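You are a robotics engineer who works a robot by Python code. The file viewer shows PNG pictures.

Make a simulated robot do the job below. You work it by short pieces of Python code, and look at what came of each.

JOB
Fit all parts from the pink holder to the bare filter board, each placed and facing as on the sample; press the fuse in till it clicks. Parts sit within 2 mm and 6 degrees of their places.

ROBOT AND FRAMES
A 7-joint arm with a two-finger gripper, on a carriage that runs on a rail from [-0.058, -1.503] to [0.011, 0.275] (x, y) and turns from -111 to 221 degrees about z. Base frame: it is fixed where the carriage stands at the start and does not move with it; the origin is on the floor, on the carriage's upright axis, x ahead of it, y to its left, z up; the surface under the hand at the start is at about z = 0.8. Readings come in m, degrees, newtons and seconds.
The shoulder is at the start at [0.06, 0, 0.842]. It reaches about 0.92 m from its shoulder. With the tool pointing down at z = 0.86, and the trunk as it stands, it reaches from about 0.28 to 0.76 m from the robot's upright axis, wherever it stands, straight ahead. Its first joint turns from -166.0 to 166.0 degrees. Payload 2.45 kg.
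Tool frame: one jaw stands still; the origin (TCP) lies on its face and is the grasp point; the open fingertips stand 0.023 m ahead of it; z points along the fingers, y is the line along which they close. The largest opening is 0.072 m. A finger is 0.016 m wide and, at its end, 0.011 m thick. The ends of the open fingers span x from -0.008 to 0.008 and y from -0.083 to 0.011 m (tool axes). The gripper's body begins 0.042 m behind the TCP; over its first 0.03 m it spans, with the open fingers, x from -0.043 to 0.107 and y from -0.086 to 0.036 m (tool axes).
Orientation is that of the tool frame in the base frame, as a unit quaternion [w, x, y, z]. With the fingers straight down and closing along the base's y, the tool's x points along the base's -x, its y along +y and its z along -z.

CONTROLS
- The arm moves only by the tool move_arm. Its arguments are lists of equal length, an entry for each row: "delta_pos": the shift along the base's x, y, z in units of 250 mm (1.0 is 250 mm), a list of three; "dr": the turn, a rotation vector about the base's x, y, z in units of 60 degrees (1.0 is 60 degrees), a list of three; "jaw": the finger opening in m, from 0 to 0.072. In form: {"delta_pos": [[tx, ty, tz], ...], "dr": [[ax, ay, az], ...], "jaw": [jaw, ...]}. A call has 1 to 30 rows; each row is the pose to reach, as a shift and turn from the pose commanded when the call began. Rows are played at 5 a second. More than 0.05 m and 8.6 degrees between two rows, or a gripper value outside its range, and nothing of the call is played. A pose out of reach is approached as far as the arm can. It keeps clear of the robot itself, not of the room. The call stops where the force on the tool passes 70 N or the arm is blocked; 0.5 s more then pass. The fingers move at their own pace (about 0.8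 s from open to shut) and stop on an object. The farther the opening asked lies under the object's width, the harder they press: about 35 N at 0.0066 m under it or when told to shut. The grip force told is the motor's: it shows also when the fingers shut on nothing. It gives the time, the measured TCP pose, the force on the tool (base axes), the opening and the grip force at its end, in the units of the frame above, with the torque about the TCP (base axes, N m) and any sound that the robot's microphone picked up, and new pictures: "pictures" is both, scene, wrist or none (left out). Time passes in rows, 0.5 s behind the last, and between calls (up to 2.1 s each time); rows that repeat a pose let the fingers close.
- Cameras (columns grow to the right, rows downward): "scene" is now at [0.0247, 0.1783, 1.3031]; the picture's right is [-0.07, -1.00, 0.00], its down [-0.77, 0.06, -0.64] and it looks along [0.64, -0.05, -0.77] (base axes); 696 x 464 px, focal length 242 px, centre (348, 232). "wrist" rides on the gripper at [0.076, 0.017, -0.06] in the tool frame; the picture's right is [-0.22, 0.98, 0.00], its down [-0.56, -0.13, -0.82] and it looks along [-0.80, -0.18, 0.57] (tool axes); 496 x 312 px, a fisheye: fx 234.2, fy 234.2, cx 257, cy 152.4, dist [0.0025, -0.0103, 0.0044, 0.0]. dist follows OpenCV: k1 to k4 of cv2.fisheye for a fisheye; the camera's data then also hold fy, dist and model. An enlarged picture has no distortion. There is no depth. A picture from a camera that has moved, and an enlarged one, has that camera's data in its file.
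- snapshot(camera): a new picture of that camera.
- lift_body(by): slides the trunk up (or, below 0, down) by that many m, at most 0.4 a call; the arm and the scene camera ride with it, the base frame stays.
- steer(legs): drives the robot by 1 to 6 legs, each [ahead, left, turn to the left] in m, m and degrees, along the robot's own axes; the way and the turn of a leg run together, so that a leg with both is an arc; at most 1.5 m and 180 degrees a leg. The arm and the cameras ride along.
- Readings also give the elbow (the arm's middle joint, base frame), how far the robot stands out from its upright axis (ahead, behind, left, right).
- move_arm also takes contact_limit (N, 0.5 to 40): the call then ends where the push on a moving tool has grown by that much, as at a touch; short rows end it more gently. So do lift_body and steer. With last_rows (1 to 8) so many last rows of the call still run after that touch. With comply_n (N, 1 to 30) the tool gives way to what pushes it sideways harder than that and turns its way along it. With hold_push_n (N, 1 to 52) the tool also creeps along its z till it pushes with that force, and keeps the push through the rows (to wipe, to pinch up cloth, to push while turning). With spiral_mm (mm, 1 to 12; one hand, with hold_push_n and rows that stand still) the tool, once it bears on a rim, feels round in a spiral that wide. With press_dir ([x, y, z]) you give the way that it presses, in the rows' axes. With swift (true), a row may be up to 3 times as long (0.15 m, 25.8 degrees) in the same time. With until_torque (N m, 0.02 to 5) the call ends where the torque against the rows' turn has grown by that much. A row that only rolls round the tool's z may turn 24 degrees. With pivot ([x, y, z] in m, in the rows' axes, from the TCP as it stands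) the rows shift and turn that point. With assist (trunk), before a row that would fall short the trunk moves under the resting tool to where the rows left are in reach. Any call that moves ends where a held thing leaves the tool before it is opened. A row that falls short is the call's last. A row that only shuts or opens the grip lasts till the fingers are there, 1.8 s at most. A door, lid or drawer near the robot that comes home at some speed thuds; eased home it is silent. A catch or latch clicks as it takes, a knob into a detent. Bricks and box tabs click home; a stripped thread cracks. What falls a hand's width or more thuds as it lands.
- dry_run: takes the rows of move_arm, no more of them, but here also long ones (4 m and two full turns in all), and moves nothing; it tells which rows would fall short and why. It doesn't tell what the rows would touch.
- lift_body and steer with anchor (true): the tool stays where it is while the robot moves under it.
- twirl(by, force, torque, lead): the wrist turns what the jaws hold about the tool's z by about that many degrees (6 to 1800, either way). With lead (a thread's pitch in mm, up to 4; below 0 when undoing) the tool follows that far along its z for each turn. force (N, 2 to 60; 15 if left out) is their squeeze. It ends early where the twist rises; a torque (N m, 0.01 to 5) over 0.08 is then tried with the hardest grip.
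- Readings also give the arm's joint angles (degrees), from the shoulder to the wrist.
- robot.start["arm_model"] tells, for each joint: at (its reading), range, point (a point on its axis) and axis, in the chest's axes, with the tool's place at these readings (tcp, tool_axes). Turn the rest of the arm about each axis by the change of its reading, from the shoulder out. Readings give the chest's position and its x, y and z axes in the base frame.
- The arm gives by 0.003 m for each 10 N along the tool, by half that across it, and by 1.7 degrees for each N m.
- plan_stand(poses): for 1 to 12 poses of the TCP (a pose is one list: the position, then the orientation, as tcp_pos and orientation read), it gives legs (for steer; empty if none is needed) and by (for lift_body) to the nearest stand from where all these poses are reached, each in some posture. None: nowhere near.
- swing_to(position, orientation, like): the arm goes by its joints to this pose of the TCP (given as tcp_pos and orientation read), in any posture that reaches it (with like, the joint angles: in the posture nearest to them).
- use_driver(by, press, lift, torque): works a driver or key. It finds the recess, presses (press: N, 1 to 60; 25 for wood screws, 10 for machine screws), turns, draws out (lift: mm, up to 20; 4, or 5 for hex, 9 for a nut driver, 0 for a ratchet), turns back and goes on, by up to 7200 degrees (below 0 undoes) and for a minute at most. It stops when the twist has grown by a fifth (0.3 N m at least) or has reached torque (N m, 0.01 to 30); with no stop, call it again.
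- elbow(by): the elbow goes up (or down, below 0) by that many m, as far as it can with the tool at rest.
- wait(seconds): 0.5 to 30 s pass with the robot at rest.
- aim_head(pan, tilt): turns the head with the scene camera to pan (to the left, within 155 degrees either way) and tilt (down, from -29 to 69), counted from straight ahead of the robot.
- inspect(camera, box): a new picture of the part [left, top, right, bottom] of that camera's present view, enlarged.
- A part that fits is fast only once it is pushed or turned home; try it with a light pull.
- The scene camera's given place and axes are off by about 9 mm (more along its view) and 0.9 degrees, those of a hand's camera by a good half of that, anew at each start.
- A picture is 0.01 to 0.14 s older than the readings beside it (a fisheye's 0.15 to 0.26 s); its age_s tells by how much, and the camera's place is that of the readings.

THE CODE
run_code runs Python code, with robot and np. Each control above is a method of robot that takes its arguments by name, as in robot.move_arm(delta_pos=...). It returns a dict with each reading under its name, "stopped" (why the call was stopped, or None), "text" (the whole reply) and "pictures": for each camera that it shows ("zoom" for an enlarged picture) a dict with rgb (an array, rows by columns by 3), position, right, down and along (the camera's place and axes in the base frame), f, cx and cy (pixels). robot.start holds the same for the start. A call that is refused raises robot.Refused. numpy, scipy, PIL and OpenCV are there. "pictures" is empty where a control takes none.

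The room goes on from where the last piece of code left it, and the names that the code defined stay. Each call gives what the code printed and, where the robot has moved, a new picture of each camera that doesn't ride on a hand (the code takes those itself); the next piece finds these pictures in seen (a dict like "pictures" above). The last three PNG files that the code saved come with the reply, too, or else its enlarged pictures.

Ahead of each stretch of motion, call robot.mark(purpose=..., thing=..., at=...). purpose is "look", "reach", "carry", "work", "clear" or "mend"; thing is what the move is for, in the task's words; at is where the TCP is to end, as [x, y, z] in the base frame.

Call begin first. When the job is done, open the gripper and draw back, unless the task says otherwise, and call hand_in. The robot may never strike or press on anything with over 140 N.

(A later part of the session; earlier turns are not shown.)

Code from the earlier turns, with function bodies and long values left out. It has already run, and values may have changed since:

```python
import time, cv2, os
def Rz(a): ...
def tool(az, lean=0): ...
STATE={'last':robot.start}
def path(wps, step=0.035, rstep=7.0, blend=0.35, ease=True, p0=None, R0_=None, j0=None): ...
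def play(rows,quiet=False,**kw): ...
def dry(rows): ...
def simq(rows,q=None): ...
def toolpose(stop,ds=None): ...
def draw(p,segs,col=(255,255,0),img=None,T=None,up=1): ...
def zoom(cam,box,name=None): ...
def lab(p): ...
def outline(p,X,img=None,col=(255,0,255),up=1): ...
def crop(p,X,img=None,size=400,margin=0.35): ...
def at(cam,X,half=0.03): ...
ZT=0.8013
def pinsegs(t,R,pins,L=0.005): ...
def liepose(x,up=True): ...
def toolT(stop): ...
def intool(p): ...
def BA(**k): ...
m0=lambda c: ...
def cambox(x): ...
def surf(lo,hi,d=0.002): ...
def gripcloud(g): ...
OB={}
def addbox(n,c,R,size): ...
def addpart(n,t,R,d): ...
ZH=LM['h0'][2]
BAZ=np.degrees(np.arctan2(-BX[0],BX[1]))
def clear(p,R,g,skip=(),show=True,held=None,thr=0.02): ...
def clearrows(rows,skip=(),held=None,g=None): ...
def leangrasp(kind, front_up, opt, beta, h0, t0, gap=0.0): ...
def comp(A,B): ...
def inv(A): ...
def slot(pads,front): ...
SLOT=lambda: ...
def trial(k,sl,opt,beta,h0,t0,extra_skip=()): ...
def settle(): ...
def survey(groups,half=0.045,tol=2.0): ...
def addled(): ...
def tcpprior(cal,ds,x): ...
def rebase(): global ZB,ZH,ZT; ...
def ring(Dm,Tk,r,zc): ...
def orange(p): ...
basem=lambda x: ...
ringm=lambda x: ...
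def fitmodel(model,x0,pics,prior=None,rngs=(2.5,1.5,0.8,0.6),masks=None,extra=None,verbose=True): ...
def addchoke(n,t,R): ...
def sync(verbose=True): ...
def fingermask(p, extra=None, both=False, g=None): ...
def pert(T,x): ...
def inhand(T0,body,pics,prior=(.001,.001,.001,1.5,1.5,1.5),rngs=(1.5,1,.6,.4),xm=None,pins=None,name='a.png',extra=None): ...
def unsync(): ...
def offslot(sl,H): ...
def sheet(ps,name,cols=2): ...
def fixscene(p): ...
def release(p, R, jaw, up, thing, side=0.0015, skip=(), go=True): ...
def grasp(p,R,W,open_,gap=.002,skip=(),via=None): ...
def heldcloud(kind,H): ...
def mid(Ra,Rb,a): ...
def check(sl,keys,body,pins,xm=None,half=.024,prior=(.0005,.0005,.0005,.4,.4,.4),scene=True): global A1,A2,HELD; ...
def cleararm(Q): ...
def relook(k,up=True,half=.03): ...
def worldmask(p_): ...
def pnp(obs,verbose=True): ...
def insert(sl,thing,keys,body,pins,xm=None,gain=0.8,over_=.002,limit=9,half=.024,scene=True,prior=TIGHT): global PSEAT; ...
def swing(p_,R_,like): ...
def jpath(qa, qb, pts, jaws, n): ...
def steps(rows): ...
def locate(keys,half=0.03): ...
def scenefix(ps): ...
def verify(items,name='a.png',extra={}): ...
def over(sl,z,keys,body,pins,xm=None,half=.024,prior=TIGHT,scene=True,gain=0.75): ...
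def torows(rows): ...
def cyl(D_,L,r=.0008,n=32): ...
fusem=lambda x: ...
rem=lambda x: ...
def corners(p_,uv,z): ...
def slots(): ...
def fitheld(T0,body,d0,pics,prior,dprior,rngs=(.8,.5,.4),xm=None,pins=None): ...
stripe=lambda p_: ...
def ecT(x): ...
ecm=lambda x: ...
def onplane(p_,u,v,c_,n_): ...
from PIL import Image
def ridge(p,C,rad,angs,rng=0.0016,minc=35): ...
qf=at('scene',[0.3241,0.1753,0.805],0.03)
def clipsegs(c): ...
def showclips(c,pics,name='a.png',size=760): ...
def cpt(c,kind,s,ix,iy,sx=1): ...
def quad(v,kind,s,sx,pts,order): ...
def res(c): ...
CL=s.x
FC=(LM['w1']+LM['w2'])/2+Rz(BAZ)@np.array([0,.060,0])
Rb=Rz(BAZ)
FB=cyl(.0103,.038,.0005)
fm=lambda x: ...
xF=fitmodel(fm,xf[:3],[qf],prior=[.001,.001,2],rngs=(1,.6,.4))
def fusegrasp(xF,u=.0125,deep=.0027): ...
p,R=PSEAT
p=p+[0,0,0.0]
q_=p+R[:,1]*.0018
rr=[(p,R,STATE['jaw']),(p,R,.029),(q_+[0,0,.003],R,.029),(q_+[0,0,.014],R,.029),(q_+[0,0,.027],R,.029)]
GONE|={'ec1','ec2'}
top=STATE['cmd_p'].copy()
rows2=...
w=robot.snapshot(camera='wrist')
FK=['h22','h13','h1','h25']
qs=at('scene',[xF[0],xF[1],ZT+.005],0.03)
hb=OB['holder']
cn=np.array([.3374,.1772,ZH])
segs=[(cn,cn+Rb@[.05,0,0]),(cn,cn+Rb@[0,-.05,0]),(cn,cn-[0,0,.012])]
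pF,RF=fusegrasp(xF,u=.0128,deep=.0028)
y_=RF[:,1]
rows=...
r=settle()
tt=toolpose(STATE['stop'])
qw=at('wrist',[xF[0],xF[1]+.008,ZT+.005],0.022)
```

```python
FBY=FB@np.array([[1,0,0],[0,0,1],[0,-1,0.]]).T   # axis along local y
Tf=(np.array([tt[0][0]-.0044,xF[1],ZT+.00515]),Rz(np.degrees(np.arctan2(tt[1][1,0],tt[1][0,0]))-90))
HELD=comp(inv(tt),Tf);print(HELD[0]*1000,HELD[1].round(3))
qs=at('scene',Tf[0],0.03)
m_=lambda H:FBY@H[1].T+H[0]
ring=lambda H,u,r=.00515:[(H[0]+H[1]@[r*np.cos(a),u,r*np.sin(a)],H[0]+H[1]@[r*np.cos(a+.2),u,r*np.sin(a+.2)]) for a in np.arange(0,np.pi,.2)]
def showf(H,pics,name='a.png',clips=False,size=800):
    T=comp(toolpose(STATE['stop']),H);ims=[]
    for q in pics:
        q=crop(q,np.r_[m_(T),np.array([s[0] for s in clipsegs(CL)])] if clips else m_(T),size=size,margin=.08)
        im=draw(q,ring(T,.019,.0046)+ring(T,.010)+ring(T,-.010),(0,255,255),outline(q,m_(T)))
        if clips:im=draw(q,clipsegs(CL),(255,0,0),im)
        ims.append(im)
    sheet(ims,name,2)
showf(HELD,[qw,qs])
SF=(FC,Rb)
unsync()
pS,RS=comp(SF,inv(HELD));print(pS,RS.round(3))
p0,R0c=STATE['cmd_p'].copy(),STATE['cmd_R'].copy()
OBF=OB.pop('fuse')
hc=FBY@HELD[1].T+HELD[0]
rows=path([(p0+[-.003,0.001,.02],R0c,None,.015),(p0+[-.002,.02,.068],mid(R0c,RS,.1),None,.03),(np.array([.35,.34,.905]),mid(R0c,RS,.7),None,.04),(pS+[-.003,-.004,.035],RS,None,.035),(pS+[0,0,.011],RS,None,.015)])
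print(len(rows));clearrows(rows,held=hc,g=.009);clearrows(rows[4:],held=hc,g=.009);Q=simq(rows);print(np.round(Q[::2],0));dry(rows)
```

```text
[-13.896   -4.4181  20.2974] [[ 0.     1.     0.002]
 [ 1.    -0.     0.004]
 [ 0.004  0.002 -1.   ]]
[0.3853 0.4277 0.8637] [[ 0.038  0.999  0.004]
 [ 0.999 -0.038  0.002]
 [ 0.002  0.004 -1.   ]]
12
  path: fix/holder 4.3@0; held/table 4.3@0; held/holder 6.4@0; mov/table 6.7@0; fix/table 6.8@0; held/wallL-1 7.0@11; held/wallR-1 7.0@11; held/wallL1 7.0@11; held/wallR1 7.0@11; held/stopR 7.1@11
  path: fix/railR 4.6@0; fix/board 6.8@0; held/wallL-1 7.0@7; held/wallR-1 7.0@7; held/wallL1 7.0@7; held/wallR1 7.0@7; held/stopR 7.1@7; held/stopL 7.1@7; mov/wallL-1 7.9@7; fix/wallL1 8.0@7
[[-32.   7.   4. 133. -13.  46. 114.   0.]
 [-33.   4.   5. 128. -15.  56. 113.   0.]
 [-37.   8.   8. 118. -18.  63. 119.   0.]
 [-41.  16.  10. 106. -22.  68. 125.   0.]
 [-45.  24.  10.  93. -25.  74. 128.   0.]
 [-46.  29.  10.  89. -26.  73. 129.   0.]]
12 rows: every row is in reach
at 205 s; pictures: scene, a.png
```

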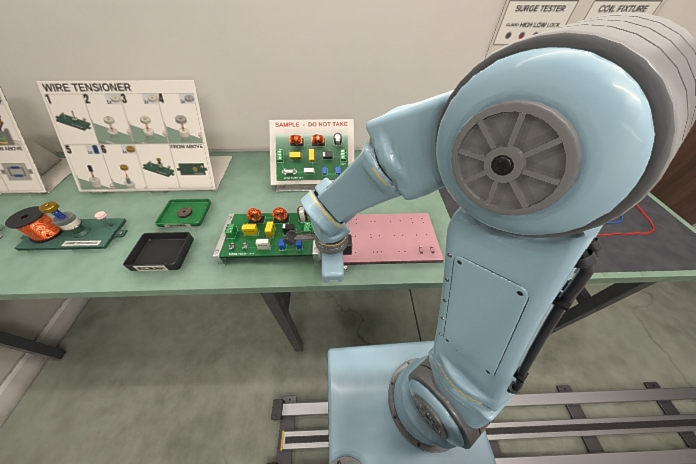

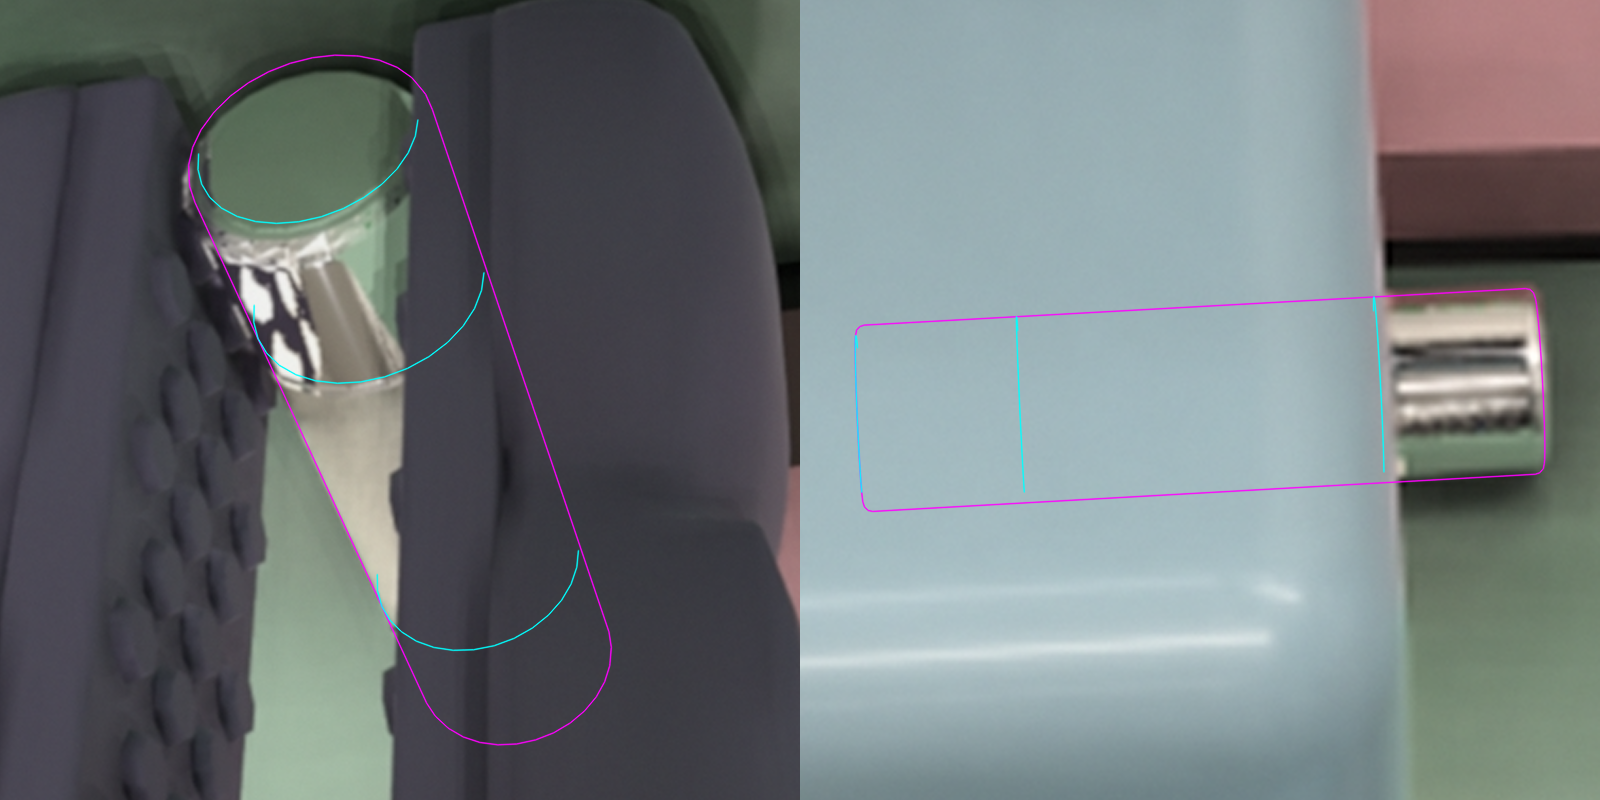

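```python
rows=path([(p0+[-.003,0.001,.02],R0c,None,.015),(p0+[-.003,.008,.066],mid(R0c,RS,.1),None,.026),(np.array([.35,.32,.912]),mid(R0c,RS,.7),None,.036),(pS+[-.003,-.004,.035],RS,None,.035),(pS+[0,0,.011],RS,None,.015)])
print(len(rows));clearrows(rows,held=hc,g=.009)
robot.mark(purpose='carry',thing='fuse',at=(pS+[0,0,.004]).round(4).tolist())
r=play(rows,quiet=True);print(r['stopped'],r['contact_force'],r['grip_width']);settle()
w=robot.snapshot(camera='wrist')
Image.fromarray(w['pictures']['wrist']['rgb']).resize((992,624)).save('w.png')
```

```text
13
  path: held/table 4.2@0; fix/holder 4.3@0; held/holder 6.4@0; fix/table 6.7@0; mov/table 6.7@0; held/wallL-1 7.0@12; held/wallR-1 7.0@12; held/wallL1 7.0@12; held/wallR1 7.0@12; held/stopR 7.1@12
stop 137 err mm [ 0.1573 -0.0193 -0.7827] deg [ 0.0594 -0.2678 -0.0722]
None [0.4, 0.2, 0.3] 0.0089
at 209 s; pictures: scene, w.png
```

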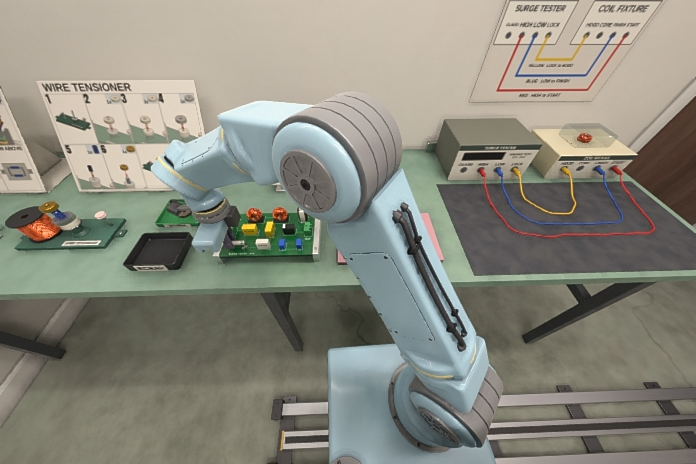

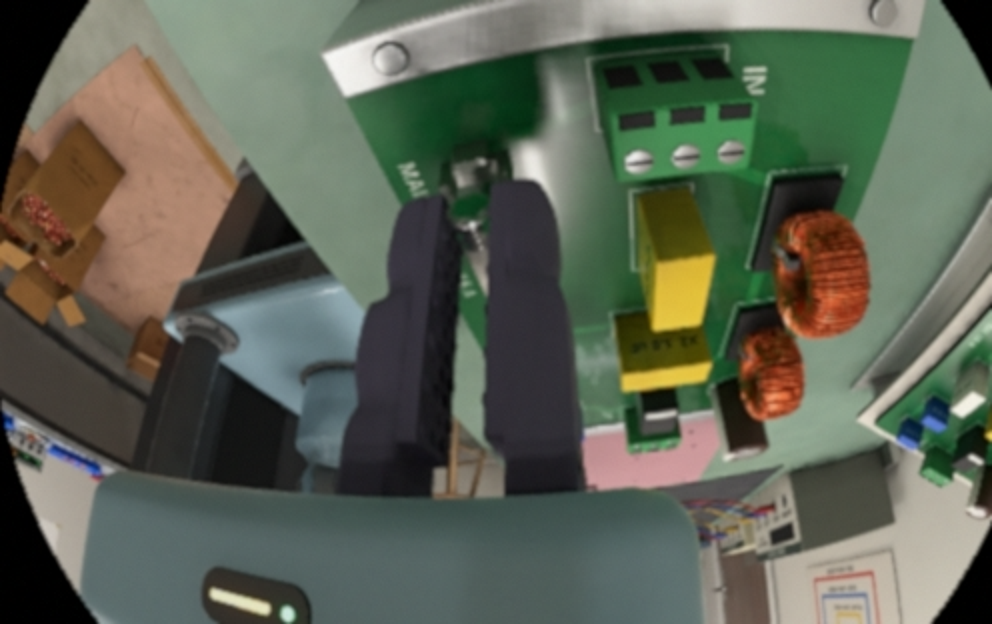

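```python
zoom('wrist',[200,100,300,200])
ps=locate(['h0','h4','h13','h8'],0.04)
T=comp(toolpose(STATE['stop']),HELD)
qw=at('wrist',FC+[0,.012,.004],0.022);qs=at('scene',FC+[0,0,.005],0.03)
offslot(SF,HELD)
showf(HELD,[qw,qs],clips=True,size=900)
Image.fromarray(qw['rgb']).resize((992,992),Image.BICUBIC).save('b.png')
```

```text
pnp ['h10', 'h11', 'h17', 'h18', 'h19', 'h2', 'h20', 'h3', 'h4', 'h5', 'h6', 'h7', 'h8', 'h9'] shift mm [-0.48 -0.53  0.67] deg [ 0.02  0.01 -0.04] res 0.34
part - place mm [ 0.44 -0.27 10.02] deg [ 0.03 -0.32 -0.08]
at 209 s; pictures: a.png, b.png
```

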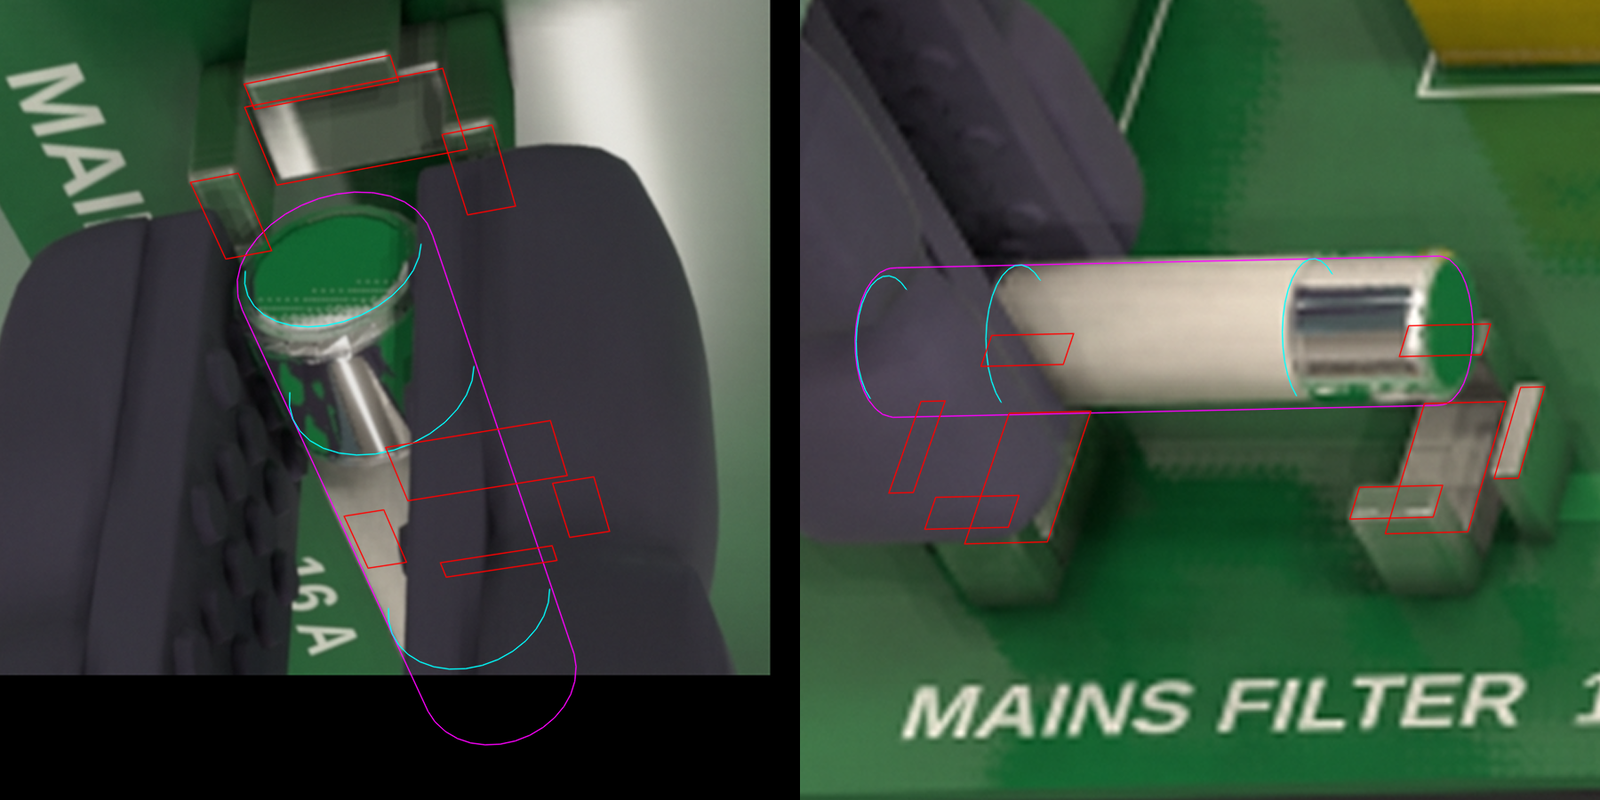

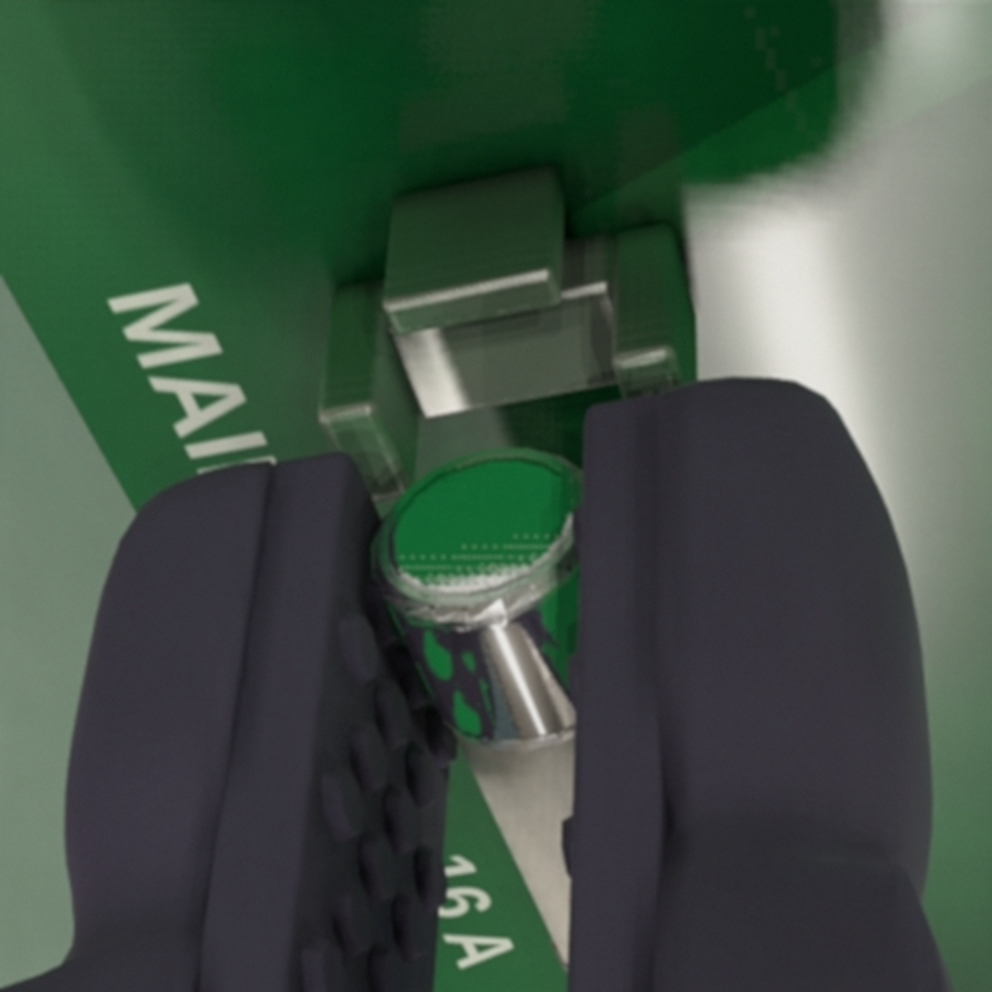

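```python
HELD=(HELD[0]+[-.0002,0,0],HELD[1])
sync();p,R=comp(SF,inv(HELD));e=(STATE['cmd_p']-p)*[1,1,0];p=p+0.2*e
robot.mark(purpose='carry',thing='fuse',at=(p+[0,0,.0036]).round(4).tolist())
r=play([(p+[0,0,z],R,0.0) for z in(.0075,.005,.0036)],quiet=True,contact_limit=3);print(r['stopped'],r['contact_force'],r['grip_width'])
zoom('wrist',[200,100,300,200])
FK2=['h0','h4','h13','h8']
ps=locate(FK2,0.04)
qw=at('wrist',FC+[0,.012,.004],0.022);qs=at('scene',FC+[0,0,.005],0.03)
offslot(SF,HELD)
showf(HELD,[qw,qs],clips=True,size=800)
```

```text
true-cmd mm [ 0.35 -0.29 -0.95] deg [ 0.03 -0.32 -0.08] total [ 0.5 -1.1 -1.4]
stop 139 err mm [-1.0181 -0.7214  1.517 ] deg [-0.0933  0.2214 -0.0721]
None [0.1, 0.9, 2.2] 0.0089
pnp ['h10', 'h11', 'h17', 'h18', 'h19', 'h2', 'h20', 'h3', 'h4', 'h5', 'h6', 'h7', 'h8', 'h9'] shift mm [1.19 0.66 0.87] deg [-0.   -0.01 -0.  ] res 0.38
part - place mm [ 0.18 -0.65  5.14] deg [ 0.03  0.21 -0.13]
at 210 s; pictures: scene, a.png
```

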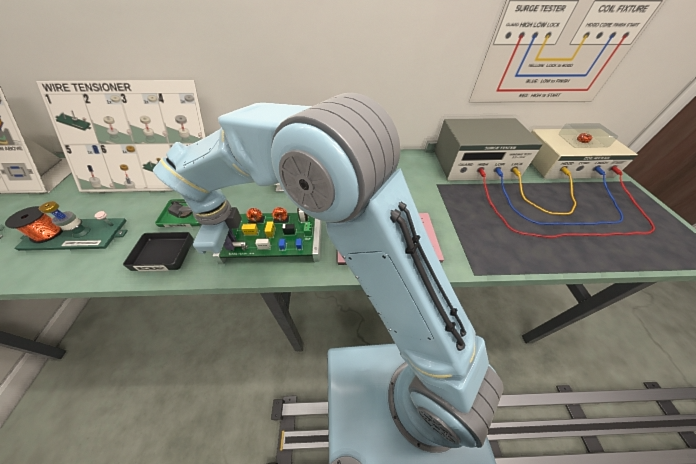

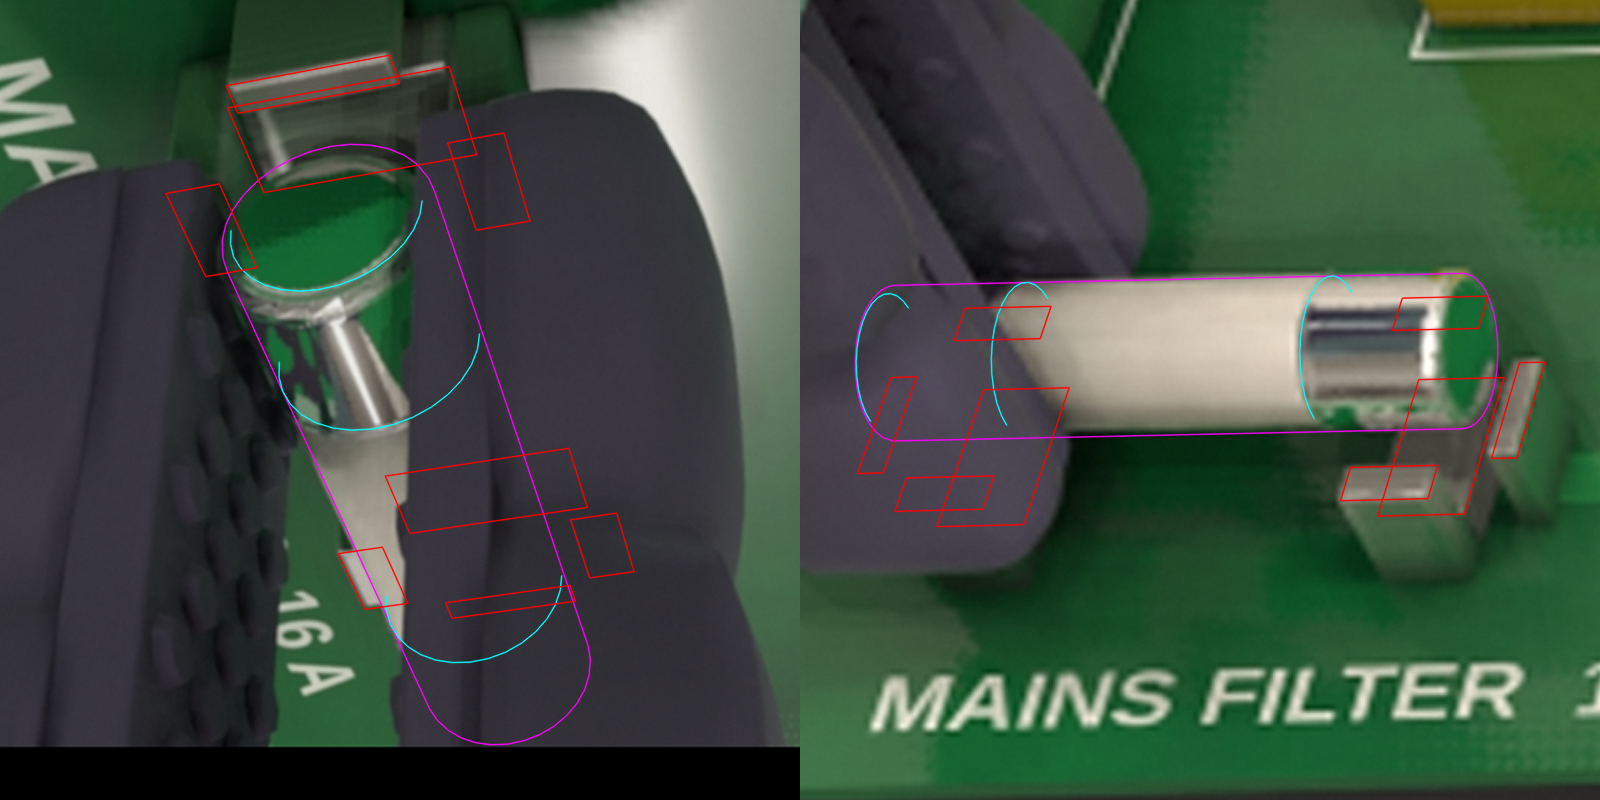

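```python
r=settle();print(r['text'])
zoom('wrist',[200,100,300,200]);ps=locate(FK2,0.04);offslot(SF,HELD)
qw=at('wrist',FC+[0,.012,.004],0.022);qs=at('scene',FC+[0,0,.005],0.03)
sheet([cv2.resize(qw['rgb'],None,fx=2,fy=2,interpolation=cv2.INTER_CUBIC),crop(qs,FBY+FC,size=992,margin=.2)['rgb']],'a.png',2)
```

```text
clock: 210.0
tcp_pos: [0.3843, 0.4271, 0.8686]
orientation: [-0.001, 0.719, 0.695, 0.0]
contact_force: [0.2, 0.3, 1.8]
mean force: [-0.13, 0.13, 2.35]
ft_torque: [-0.05, 0.03, -0.1]
grip_width: 0.0089
grasp_force: 34.8
joint angles: [-45.7, 30.2, 10.4, 89.4, -25.8, 71.5, 129.8]
elbow: [0.222, 0.1713, 1.1701]
trunk travel left (down, up): [-0.326, 0.264]
robot x, y, heading: [0.0015, 0.0024, -0.1]
stands out: [0.449, 0.228, 0.534, 1.718]
chest position: [0.0006, 0.0, 0.8427]
chest axes: [[1.0, 0.0, 0.0001], [0.0, 1.0, 0.0001], [-0.0001, -0.0001, 1.0]]
head pan, tilt: [-4.2, 50.2]
pnp ['h10', 'h11', 'h18', 'h19', 'h2', 'h20', 'h3', 'h4', 'h5', 'h6', 'h7', 'h8', 'h9'] shift mm [0.42 0.39 0.05] deg [-0.02 -0.04 -0.05] res 0.26
part - place mm [ 0.24 -0.77  4.86] deg [0.   0.24 0.11]
at 210 s; pictures: scene, a.png
```

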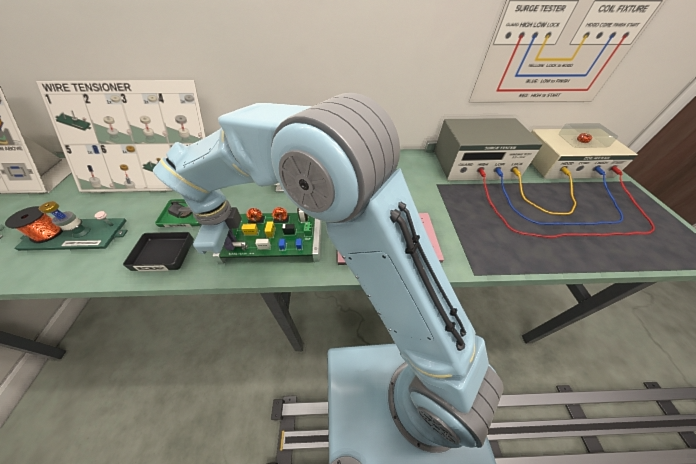

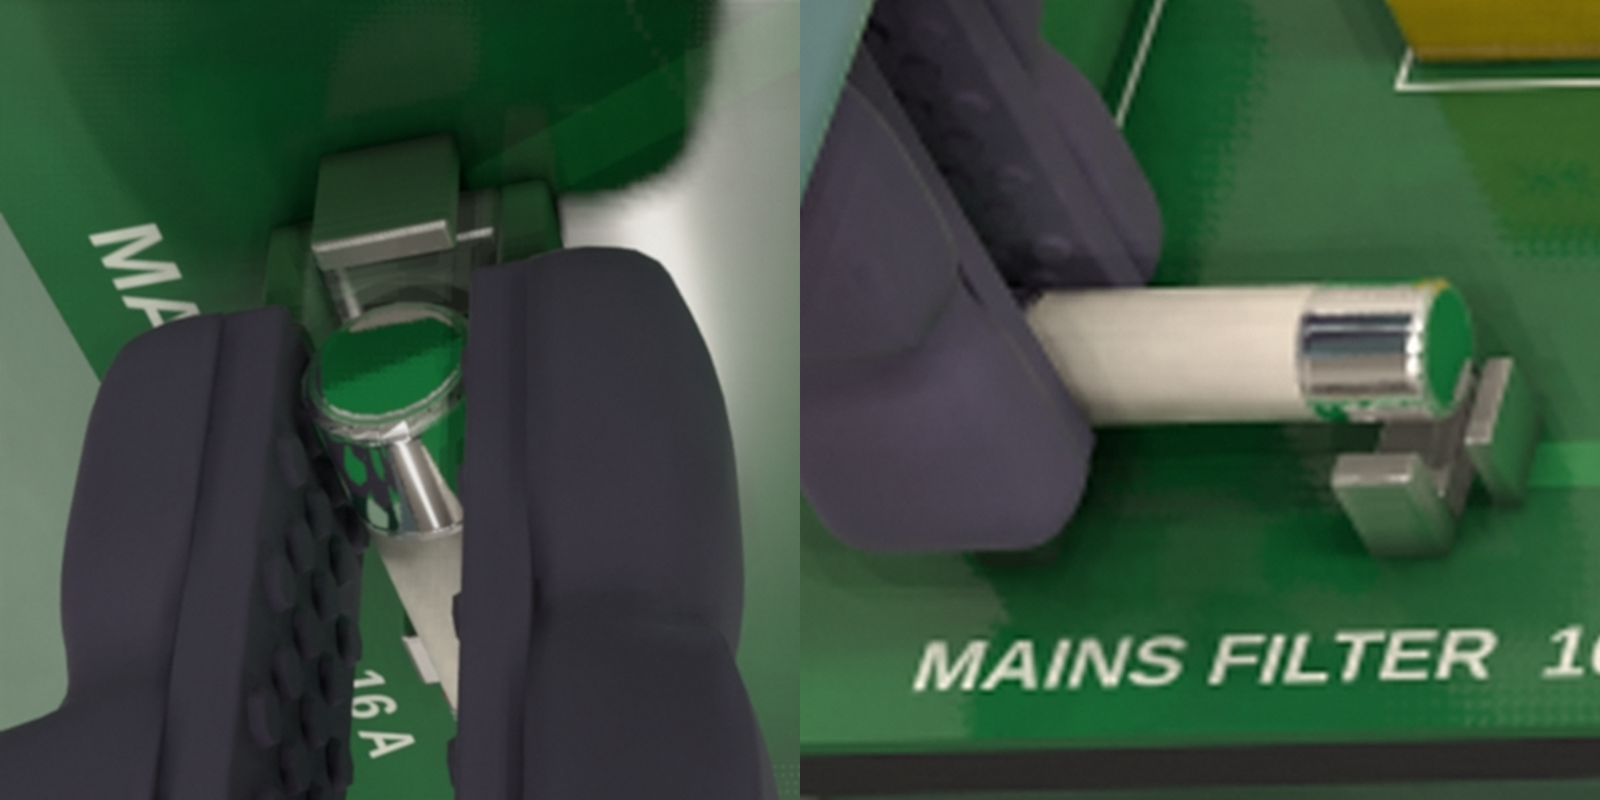

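```python
tt=toolpose(STATE['stop']);print(tt[0],STATE['cmd_p'])
pc,Rc=STATE['cmd_p'].copy(),STATE['cmd_R'].copy()
y_=Rc[:,1]
robot.mark(purpose='reach',thing='fuse',at=(pc+y_*.001-Rc[:,0]*.0135).round(4).tolist())
r=play([(pc+y_*.0005+[0,0,.0008],Rc,.013),(pc+y_*.0014+[0,0,.0012],Rc,.013)],quiet=True);print(r['stopped'],r['contact_force'],r['grip_width'],r['grasp_force'])
zoom('wrist',[200,100,300,200]);ps=locate(FK2,0.04);tt=toolpose(STATE['stop']);print(tt[0])
qw=at('wrist',FC+[0,.012,.004],0.022);qs=at('scene',FC+[0,0,.005],0.03)
def showw(T,pics,name='a.png',size=800):
    showf(comp(inv(toolpose(STATE['stop'])),T),pics,name,True,size)
showw((FC+[0,-.0007,.005],Rb),[qw,qs])
```

```text
[0.3857 0.4272 0.8685] [0.3854 0.4278 0.8673]
stop 141 err mm [ 0.083  -0.5678 -0.4883] deg [-0.0114  0.3006  0.2522]
None [-0.3, 0.3, 0.3] 0.0126 0.0
pnp ['h10', 'h11', 'h18', 'h19', 'h2', 'h20', 'h3', 'h4', 'h5', 'h6', 'h7', 'h8', 'h9'] shift mm [-0.42 -1.01  0.88] deg [-0.   -0.05 -0.09] res 0.37
[0.3862 0.4271 0.8685]
at 211 s; pictures: scene, a.png
```

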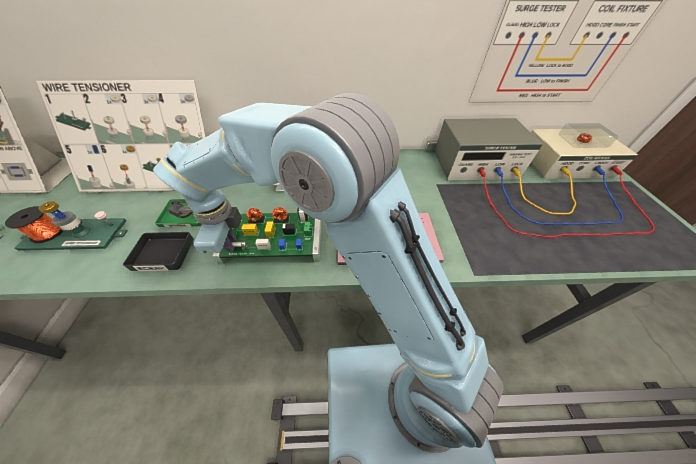

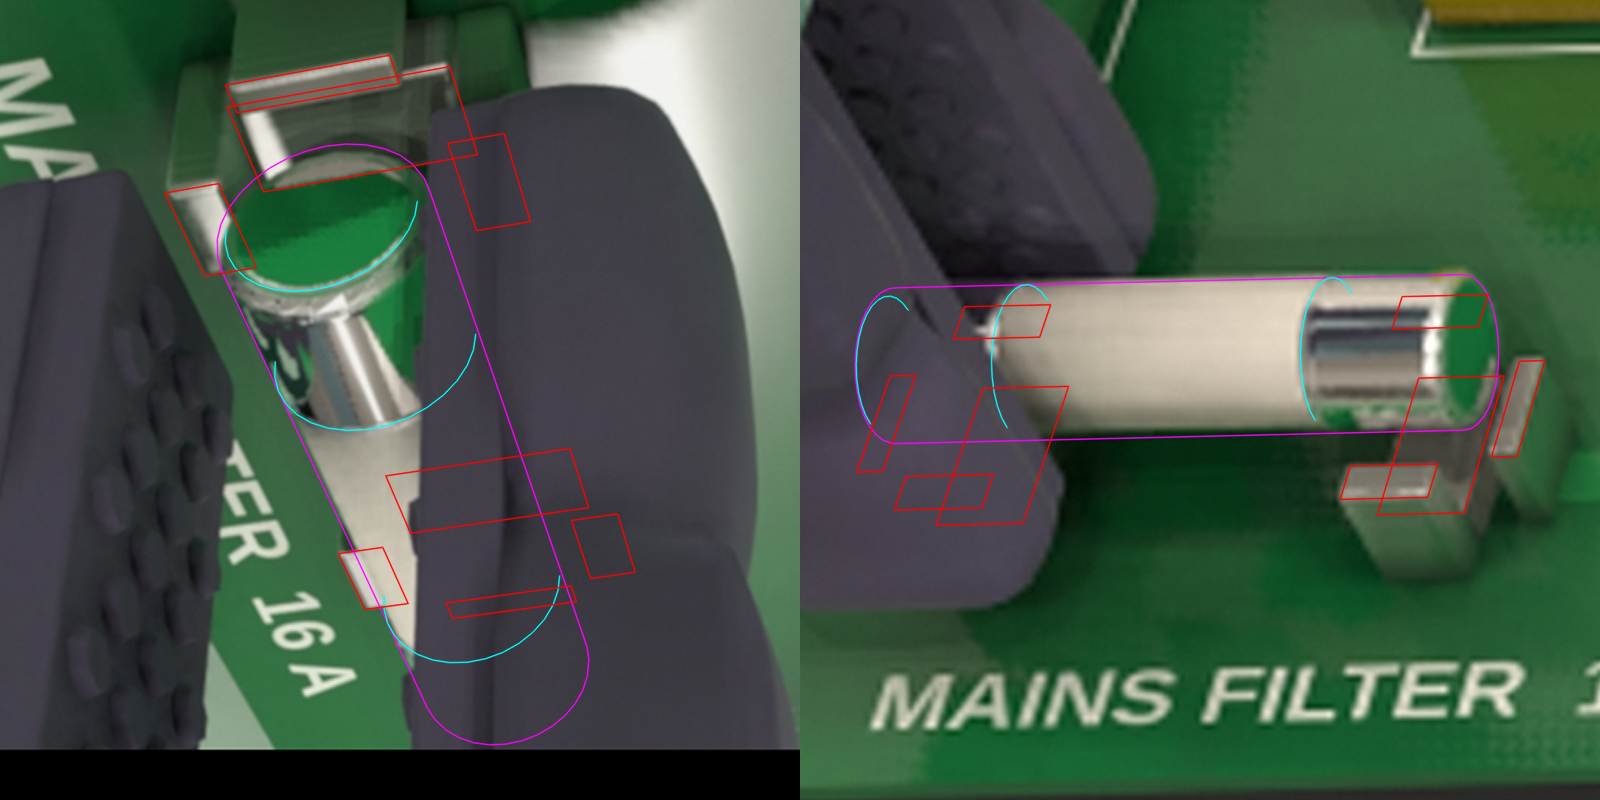

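```python
sync()
Rg=tool(90+BAZ,0);y_=Rg[:,1];x_=Rg[:,0]
fc=FC+[.0001,-.0007,.005]
pG=fc+y_*.0049+[0,0,.023-.0043]
p0=STATE['cmd_p'].copy();dz=p0[2]-pG[2];u0=(p0-pG)@x_;print(dz,u0,(p0-pG)@y_)
rows=[(pG+x_*(u0-.001)+y_*.002+[0,0,dz],Rg,.016),(pG+x_*u0*.45+y_*.002+[0,0,dz],Rg,.016),(pG+x_*.001+y_*.0016+[0,0,dz*.7],Rg,.016),(pG+y_*.0004,Rg,.016),(pG,Rg,0.0)]
OB['fuseS']=(fc,Rb,np.array([.00515,.019,.00515]));clearrows(rows[:-1]);OB.pop('fuseS')
robot.mark(purpose='reach',thing='fuse',at=pG.round(4).tolist())
r=play(rows,quiet=True,contact_limit=6);print(r['stopped']);r=settle();print(r['mean force'],r['grip_width'],r['grasp_force'])
zoom('wrist',[200,100,300,200]);ps=locate(FK2,0.04);tt=toolpose(STATE['stop']);print(tt[0],pG)
qw=at('wrist',FC+[0,.008,.004],0.024);qs=at('scene',FC+[0,0,.005],0.03)
showw((fc,Rb),[qw,qs])
```

```text
true-cmd mm [-0.61 -0.63  0.01] deg [-0.03  0.23  0.1 ] total [-0.1 -1.7 -1.3]
0.0014531620665529932 0.014003191152644538 0.00020469161437535247
  path: fix/fuseS 0.2@3; fix/wallL1 1.7@2; mov/wallL-1 2.0@0; fix/wallR1 2.8@3; fix/stopL 3.9@0; mov/wallR-1 4.2@3; mov/fuseS 4.3@0; mov/stopL 6.3@0; fix/floorR 6.5@3; fix/floorL 7.2@2
stop 142 err mm [-0.5701  0.7519  0.4561] deg [0.1651 0.1589 0.2518]
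stopped in row 5: the force on the tool changed by as much as was asked; the commanded pose now lies on the row's line, as far along as the tool got
[-2.18, -0.39, -0.41] 0.0088 35.0
pnp ['h10', 'h11', 'h17', 'h18', 'h19', 'h2', 'h20', 'h3', 'h4', 'h5', 'h6', 'h7', 'h8', 'h9'] shift mm [ 0.55 -0.02  1.03] deg [-0.02 -0.07 -0.08] res 0.36
[0.3852 0.4135 0.8676] [0.3855 0.4131 0.867 ]
at 213 s; pictures: scene, a.png
```

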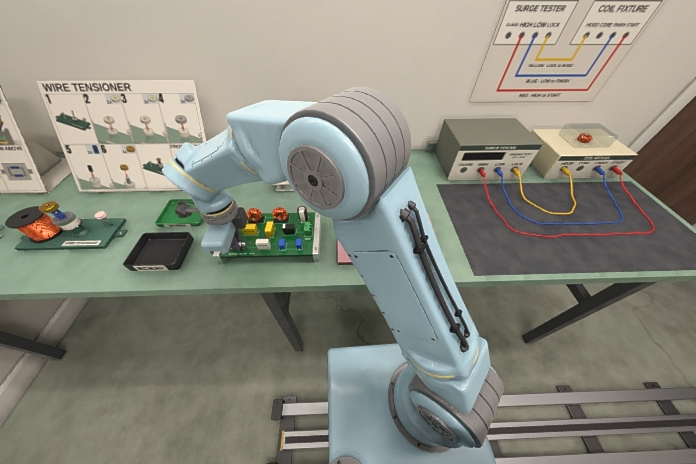

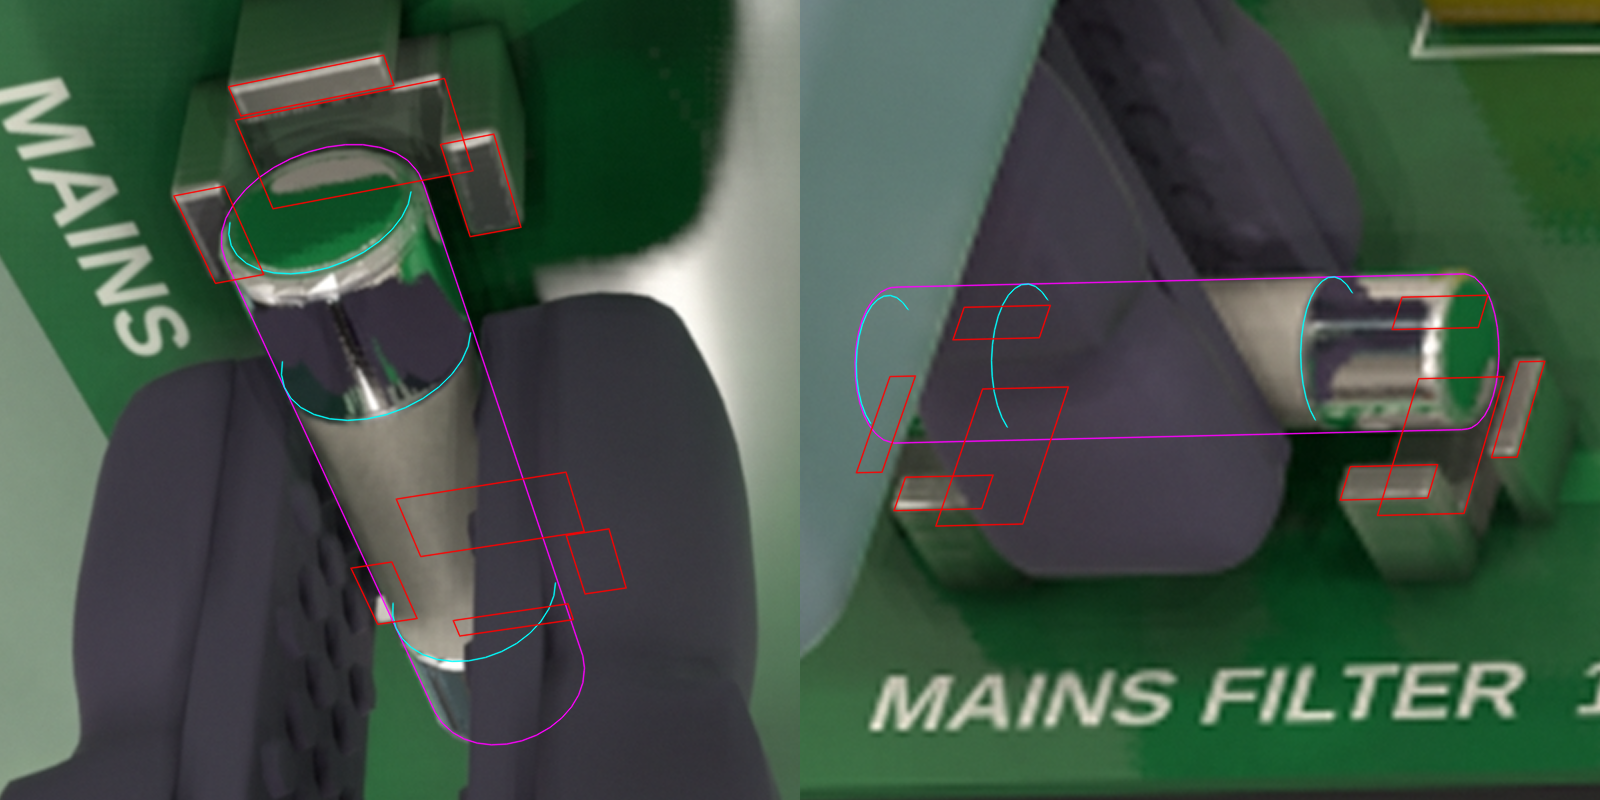

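```python
HELD=comp(inv(tt),(fc+[.0001,0,0],Rb))
pc,Rc=STATE['cmd_p'].copy(),STATE['cmd_R'].copy();PRESS0=(pc.copy(),Rc.copy());print(pc)
d=np.array([-.0003,.0004,0])
robot.mark(purpose='work',thing='fuse',at=(tt[0]+d-[0,0,.005]).round(4).tolist())
rows=[(pc+d-[0,0,z],Rc,0.0) for z in(.0015,.0035,.0055,.0075,.0095,.011)]
r=play(rows,quiet=True,contact_limit=25);print(r['text'])
zoom('wrist',[200,100,300,200]);ps=locate(FK2,0.04);offslot(SF,HELD)
qw=at('wrist',FC+[0,.008,.004],0.024);qs=at('scene',FC+[0,0,.005],0.03)
showw((FC,Rb),[qw,qs])
```

```text
[0.3849 0.4139 0.8675]
stop 144 err mm [0.2 0.2 6.2] deg [ 0.1593 -0.1648 -0.0005]
clock: 214.8
tcp_pos: [0.3848, 0.4145, 0.8627]
orientation: [-0.002, 0.719, 0.695, 0.002]
contact_force: [-0.6, -0.3, 13.4]
ft_torque: [-0.06, 0.11, 0.01]
grip_width: 0.0088
grasp_force: 34.8
joint angles: [-44.8, 29.2, 10.2, 92.5, -24.6, 68.8, 129.9]
elbow: [0.2212, 0.1682, 1.1797]
joints allow a turn about the tool's z of: [160.0, -330.0]
trunk travel left (down, up): [-0.326, 0.264]
robot x, y, heading: [0.0015, 0.0024, -0.1]
stands out: [0.448, 0.228, 0.521, 1.718]
chest position: [0.0004, -0.0002, 0.8428]
chest axes: [[1.0, 0.0, 0.0004], [0.0, 1.0, 0.0005], [-0.0004, -0.0005, 1.0]]
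head pan, tilt: [-4.2, 50.2]
heard: snap
pnp ['h10', 'h11', 'h18', 'h19', 'h2', 'h3', 'h4', 'h5', 'h6', 'h7', 'h8', 'h9'] shift mm [0.51 0.76 0.73] deg [0.03 0.   0.02] res 0.23
part - place mm [ 0.24 -0.18 -0.58] deg [ 0.16 -0.19 -0.06]
at 215 s; pictures: scene, a.png
```

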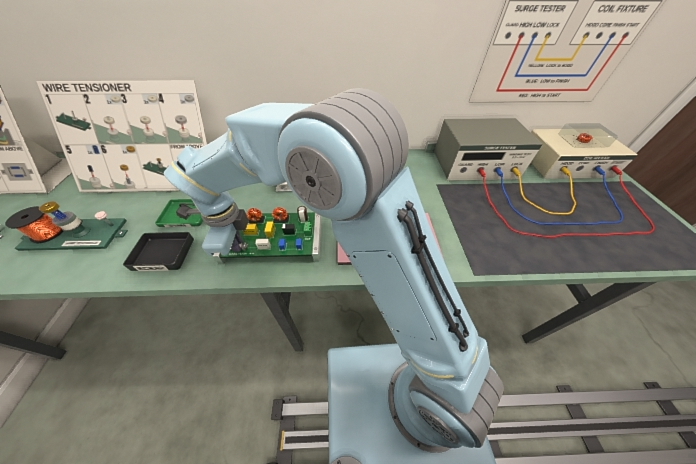

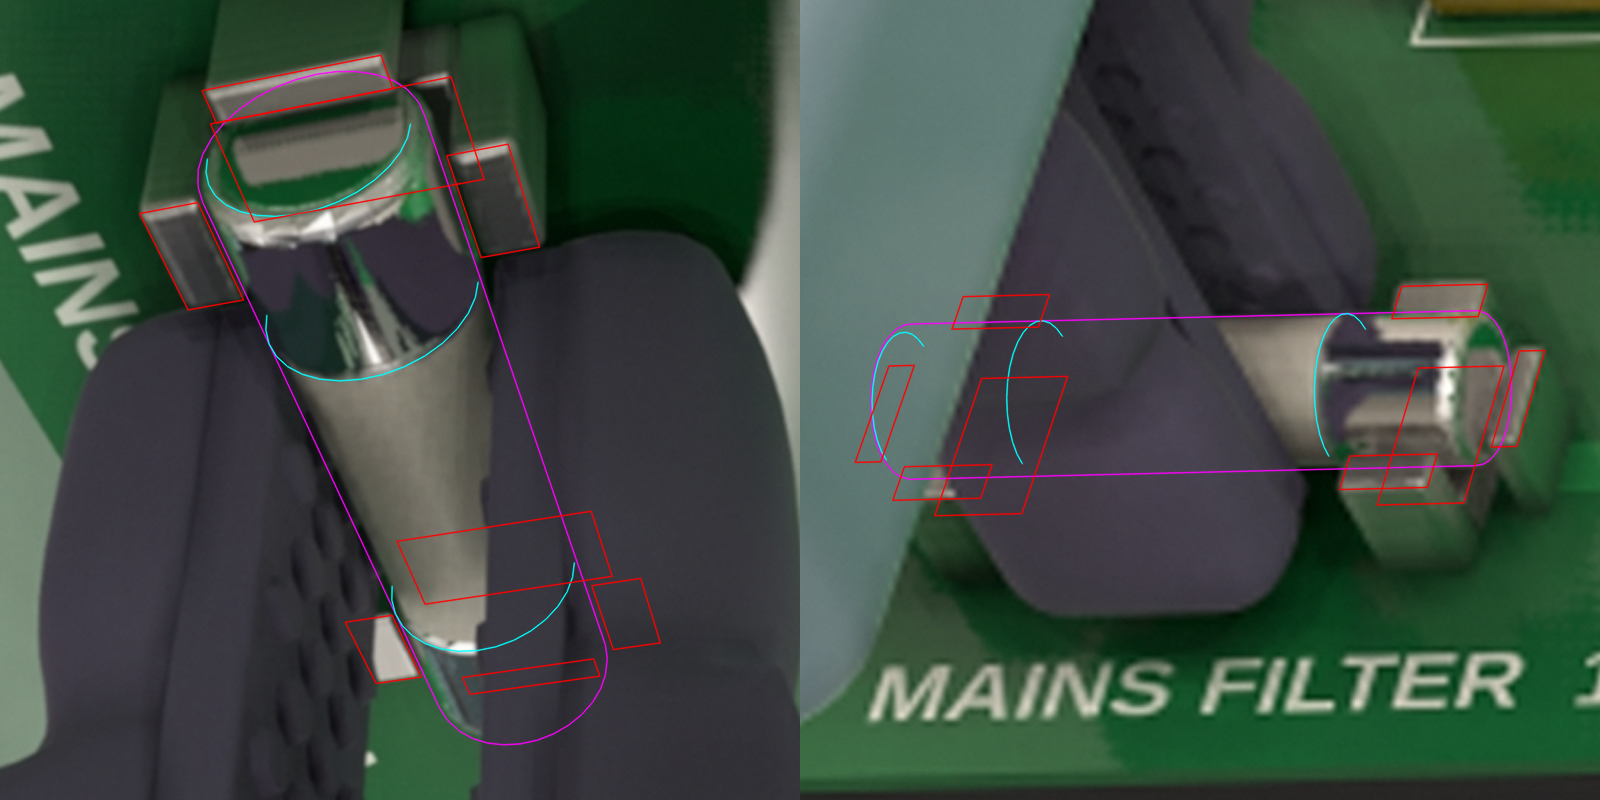

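```python
pc,Rc=STATE['cmd_p'].copy(),STATE['cmd_R'].copy()
robot.mark(purpose='work',thing='fuse',at=np.round(STATE['last']['tcp_pos'],4).tolist())
r=play([(pc+[0,0,z],Rc,0.0) for z in(.004,.0068,.0078,.0078,.0078)],quiet=True)
print([l for l in r['text'].split('\n') if any(k in l for k in('force','heard','tcp_pos','grip','stop'))])
zoom('wrist',[200,100,300,200]);ps=locate(FK2,0.04);offslot(SF,HELD)
qw=at('wrist',FC+[0,.008,.004],0.024);qs=at('scene',FC+[0,0,.005],0.03)
showw((FC,Rb),[qw,qs])
```

```text
stop 145 err mm [ 0.4  0.3 -1.5] deg [-0.2417  0.0851  0.0005]
['tcp_pos: [0.385, 0.4146, 0.8628]', 'contact_force: [-2.9, -2.8, -0.5]', 'mean force: [-3.03, -3.14, -0.03]', 'grip_width: 0.0088', 'grasp_force: 35.6']
pnp ['h10', 'h11', 'h18', 'h19', 'h2', 'h3', 'h4', 'h5', 'h6', 'h7', 'h8', 'h9'] shift mm [ 0.35 -0.37  0.9 ] deg [ 0.   -0.01 -0.1 ] res 0.34
part - place mm [ 0.17  0.14 -0.29] deg [-0.17  0.04 -0.06]
at 216 s; pictures: scene, a.png
```

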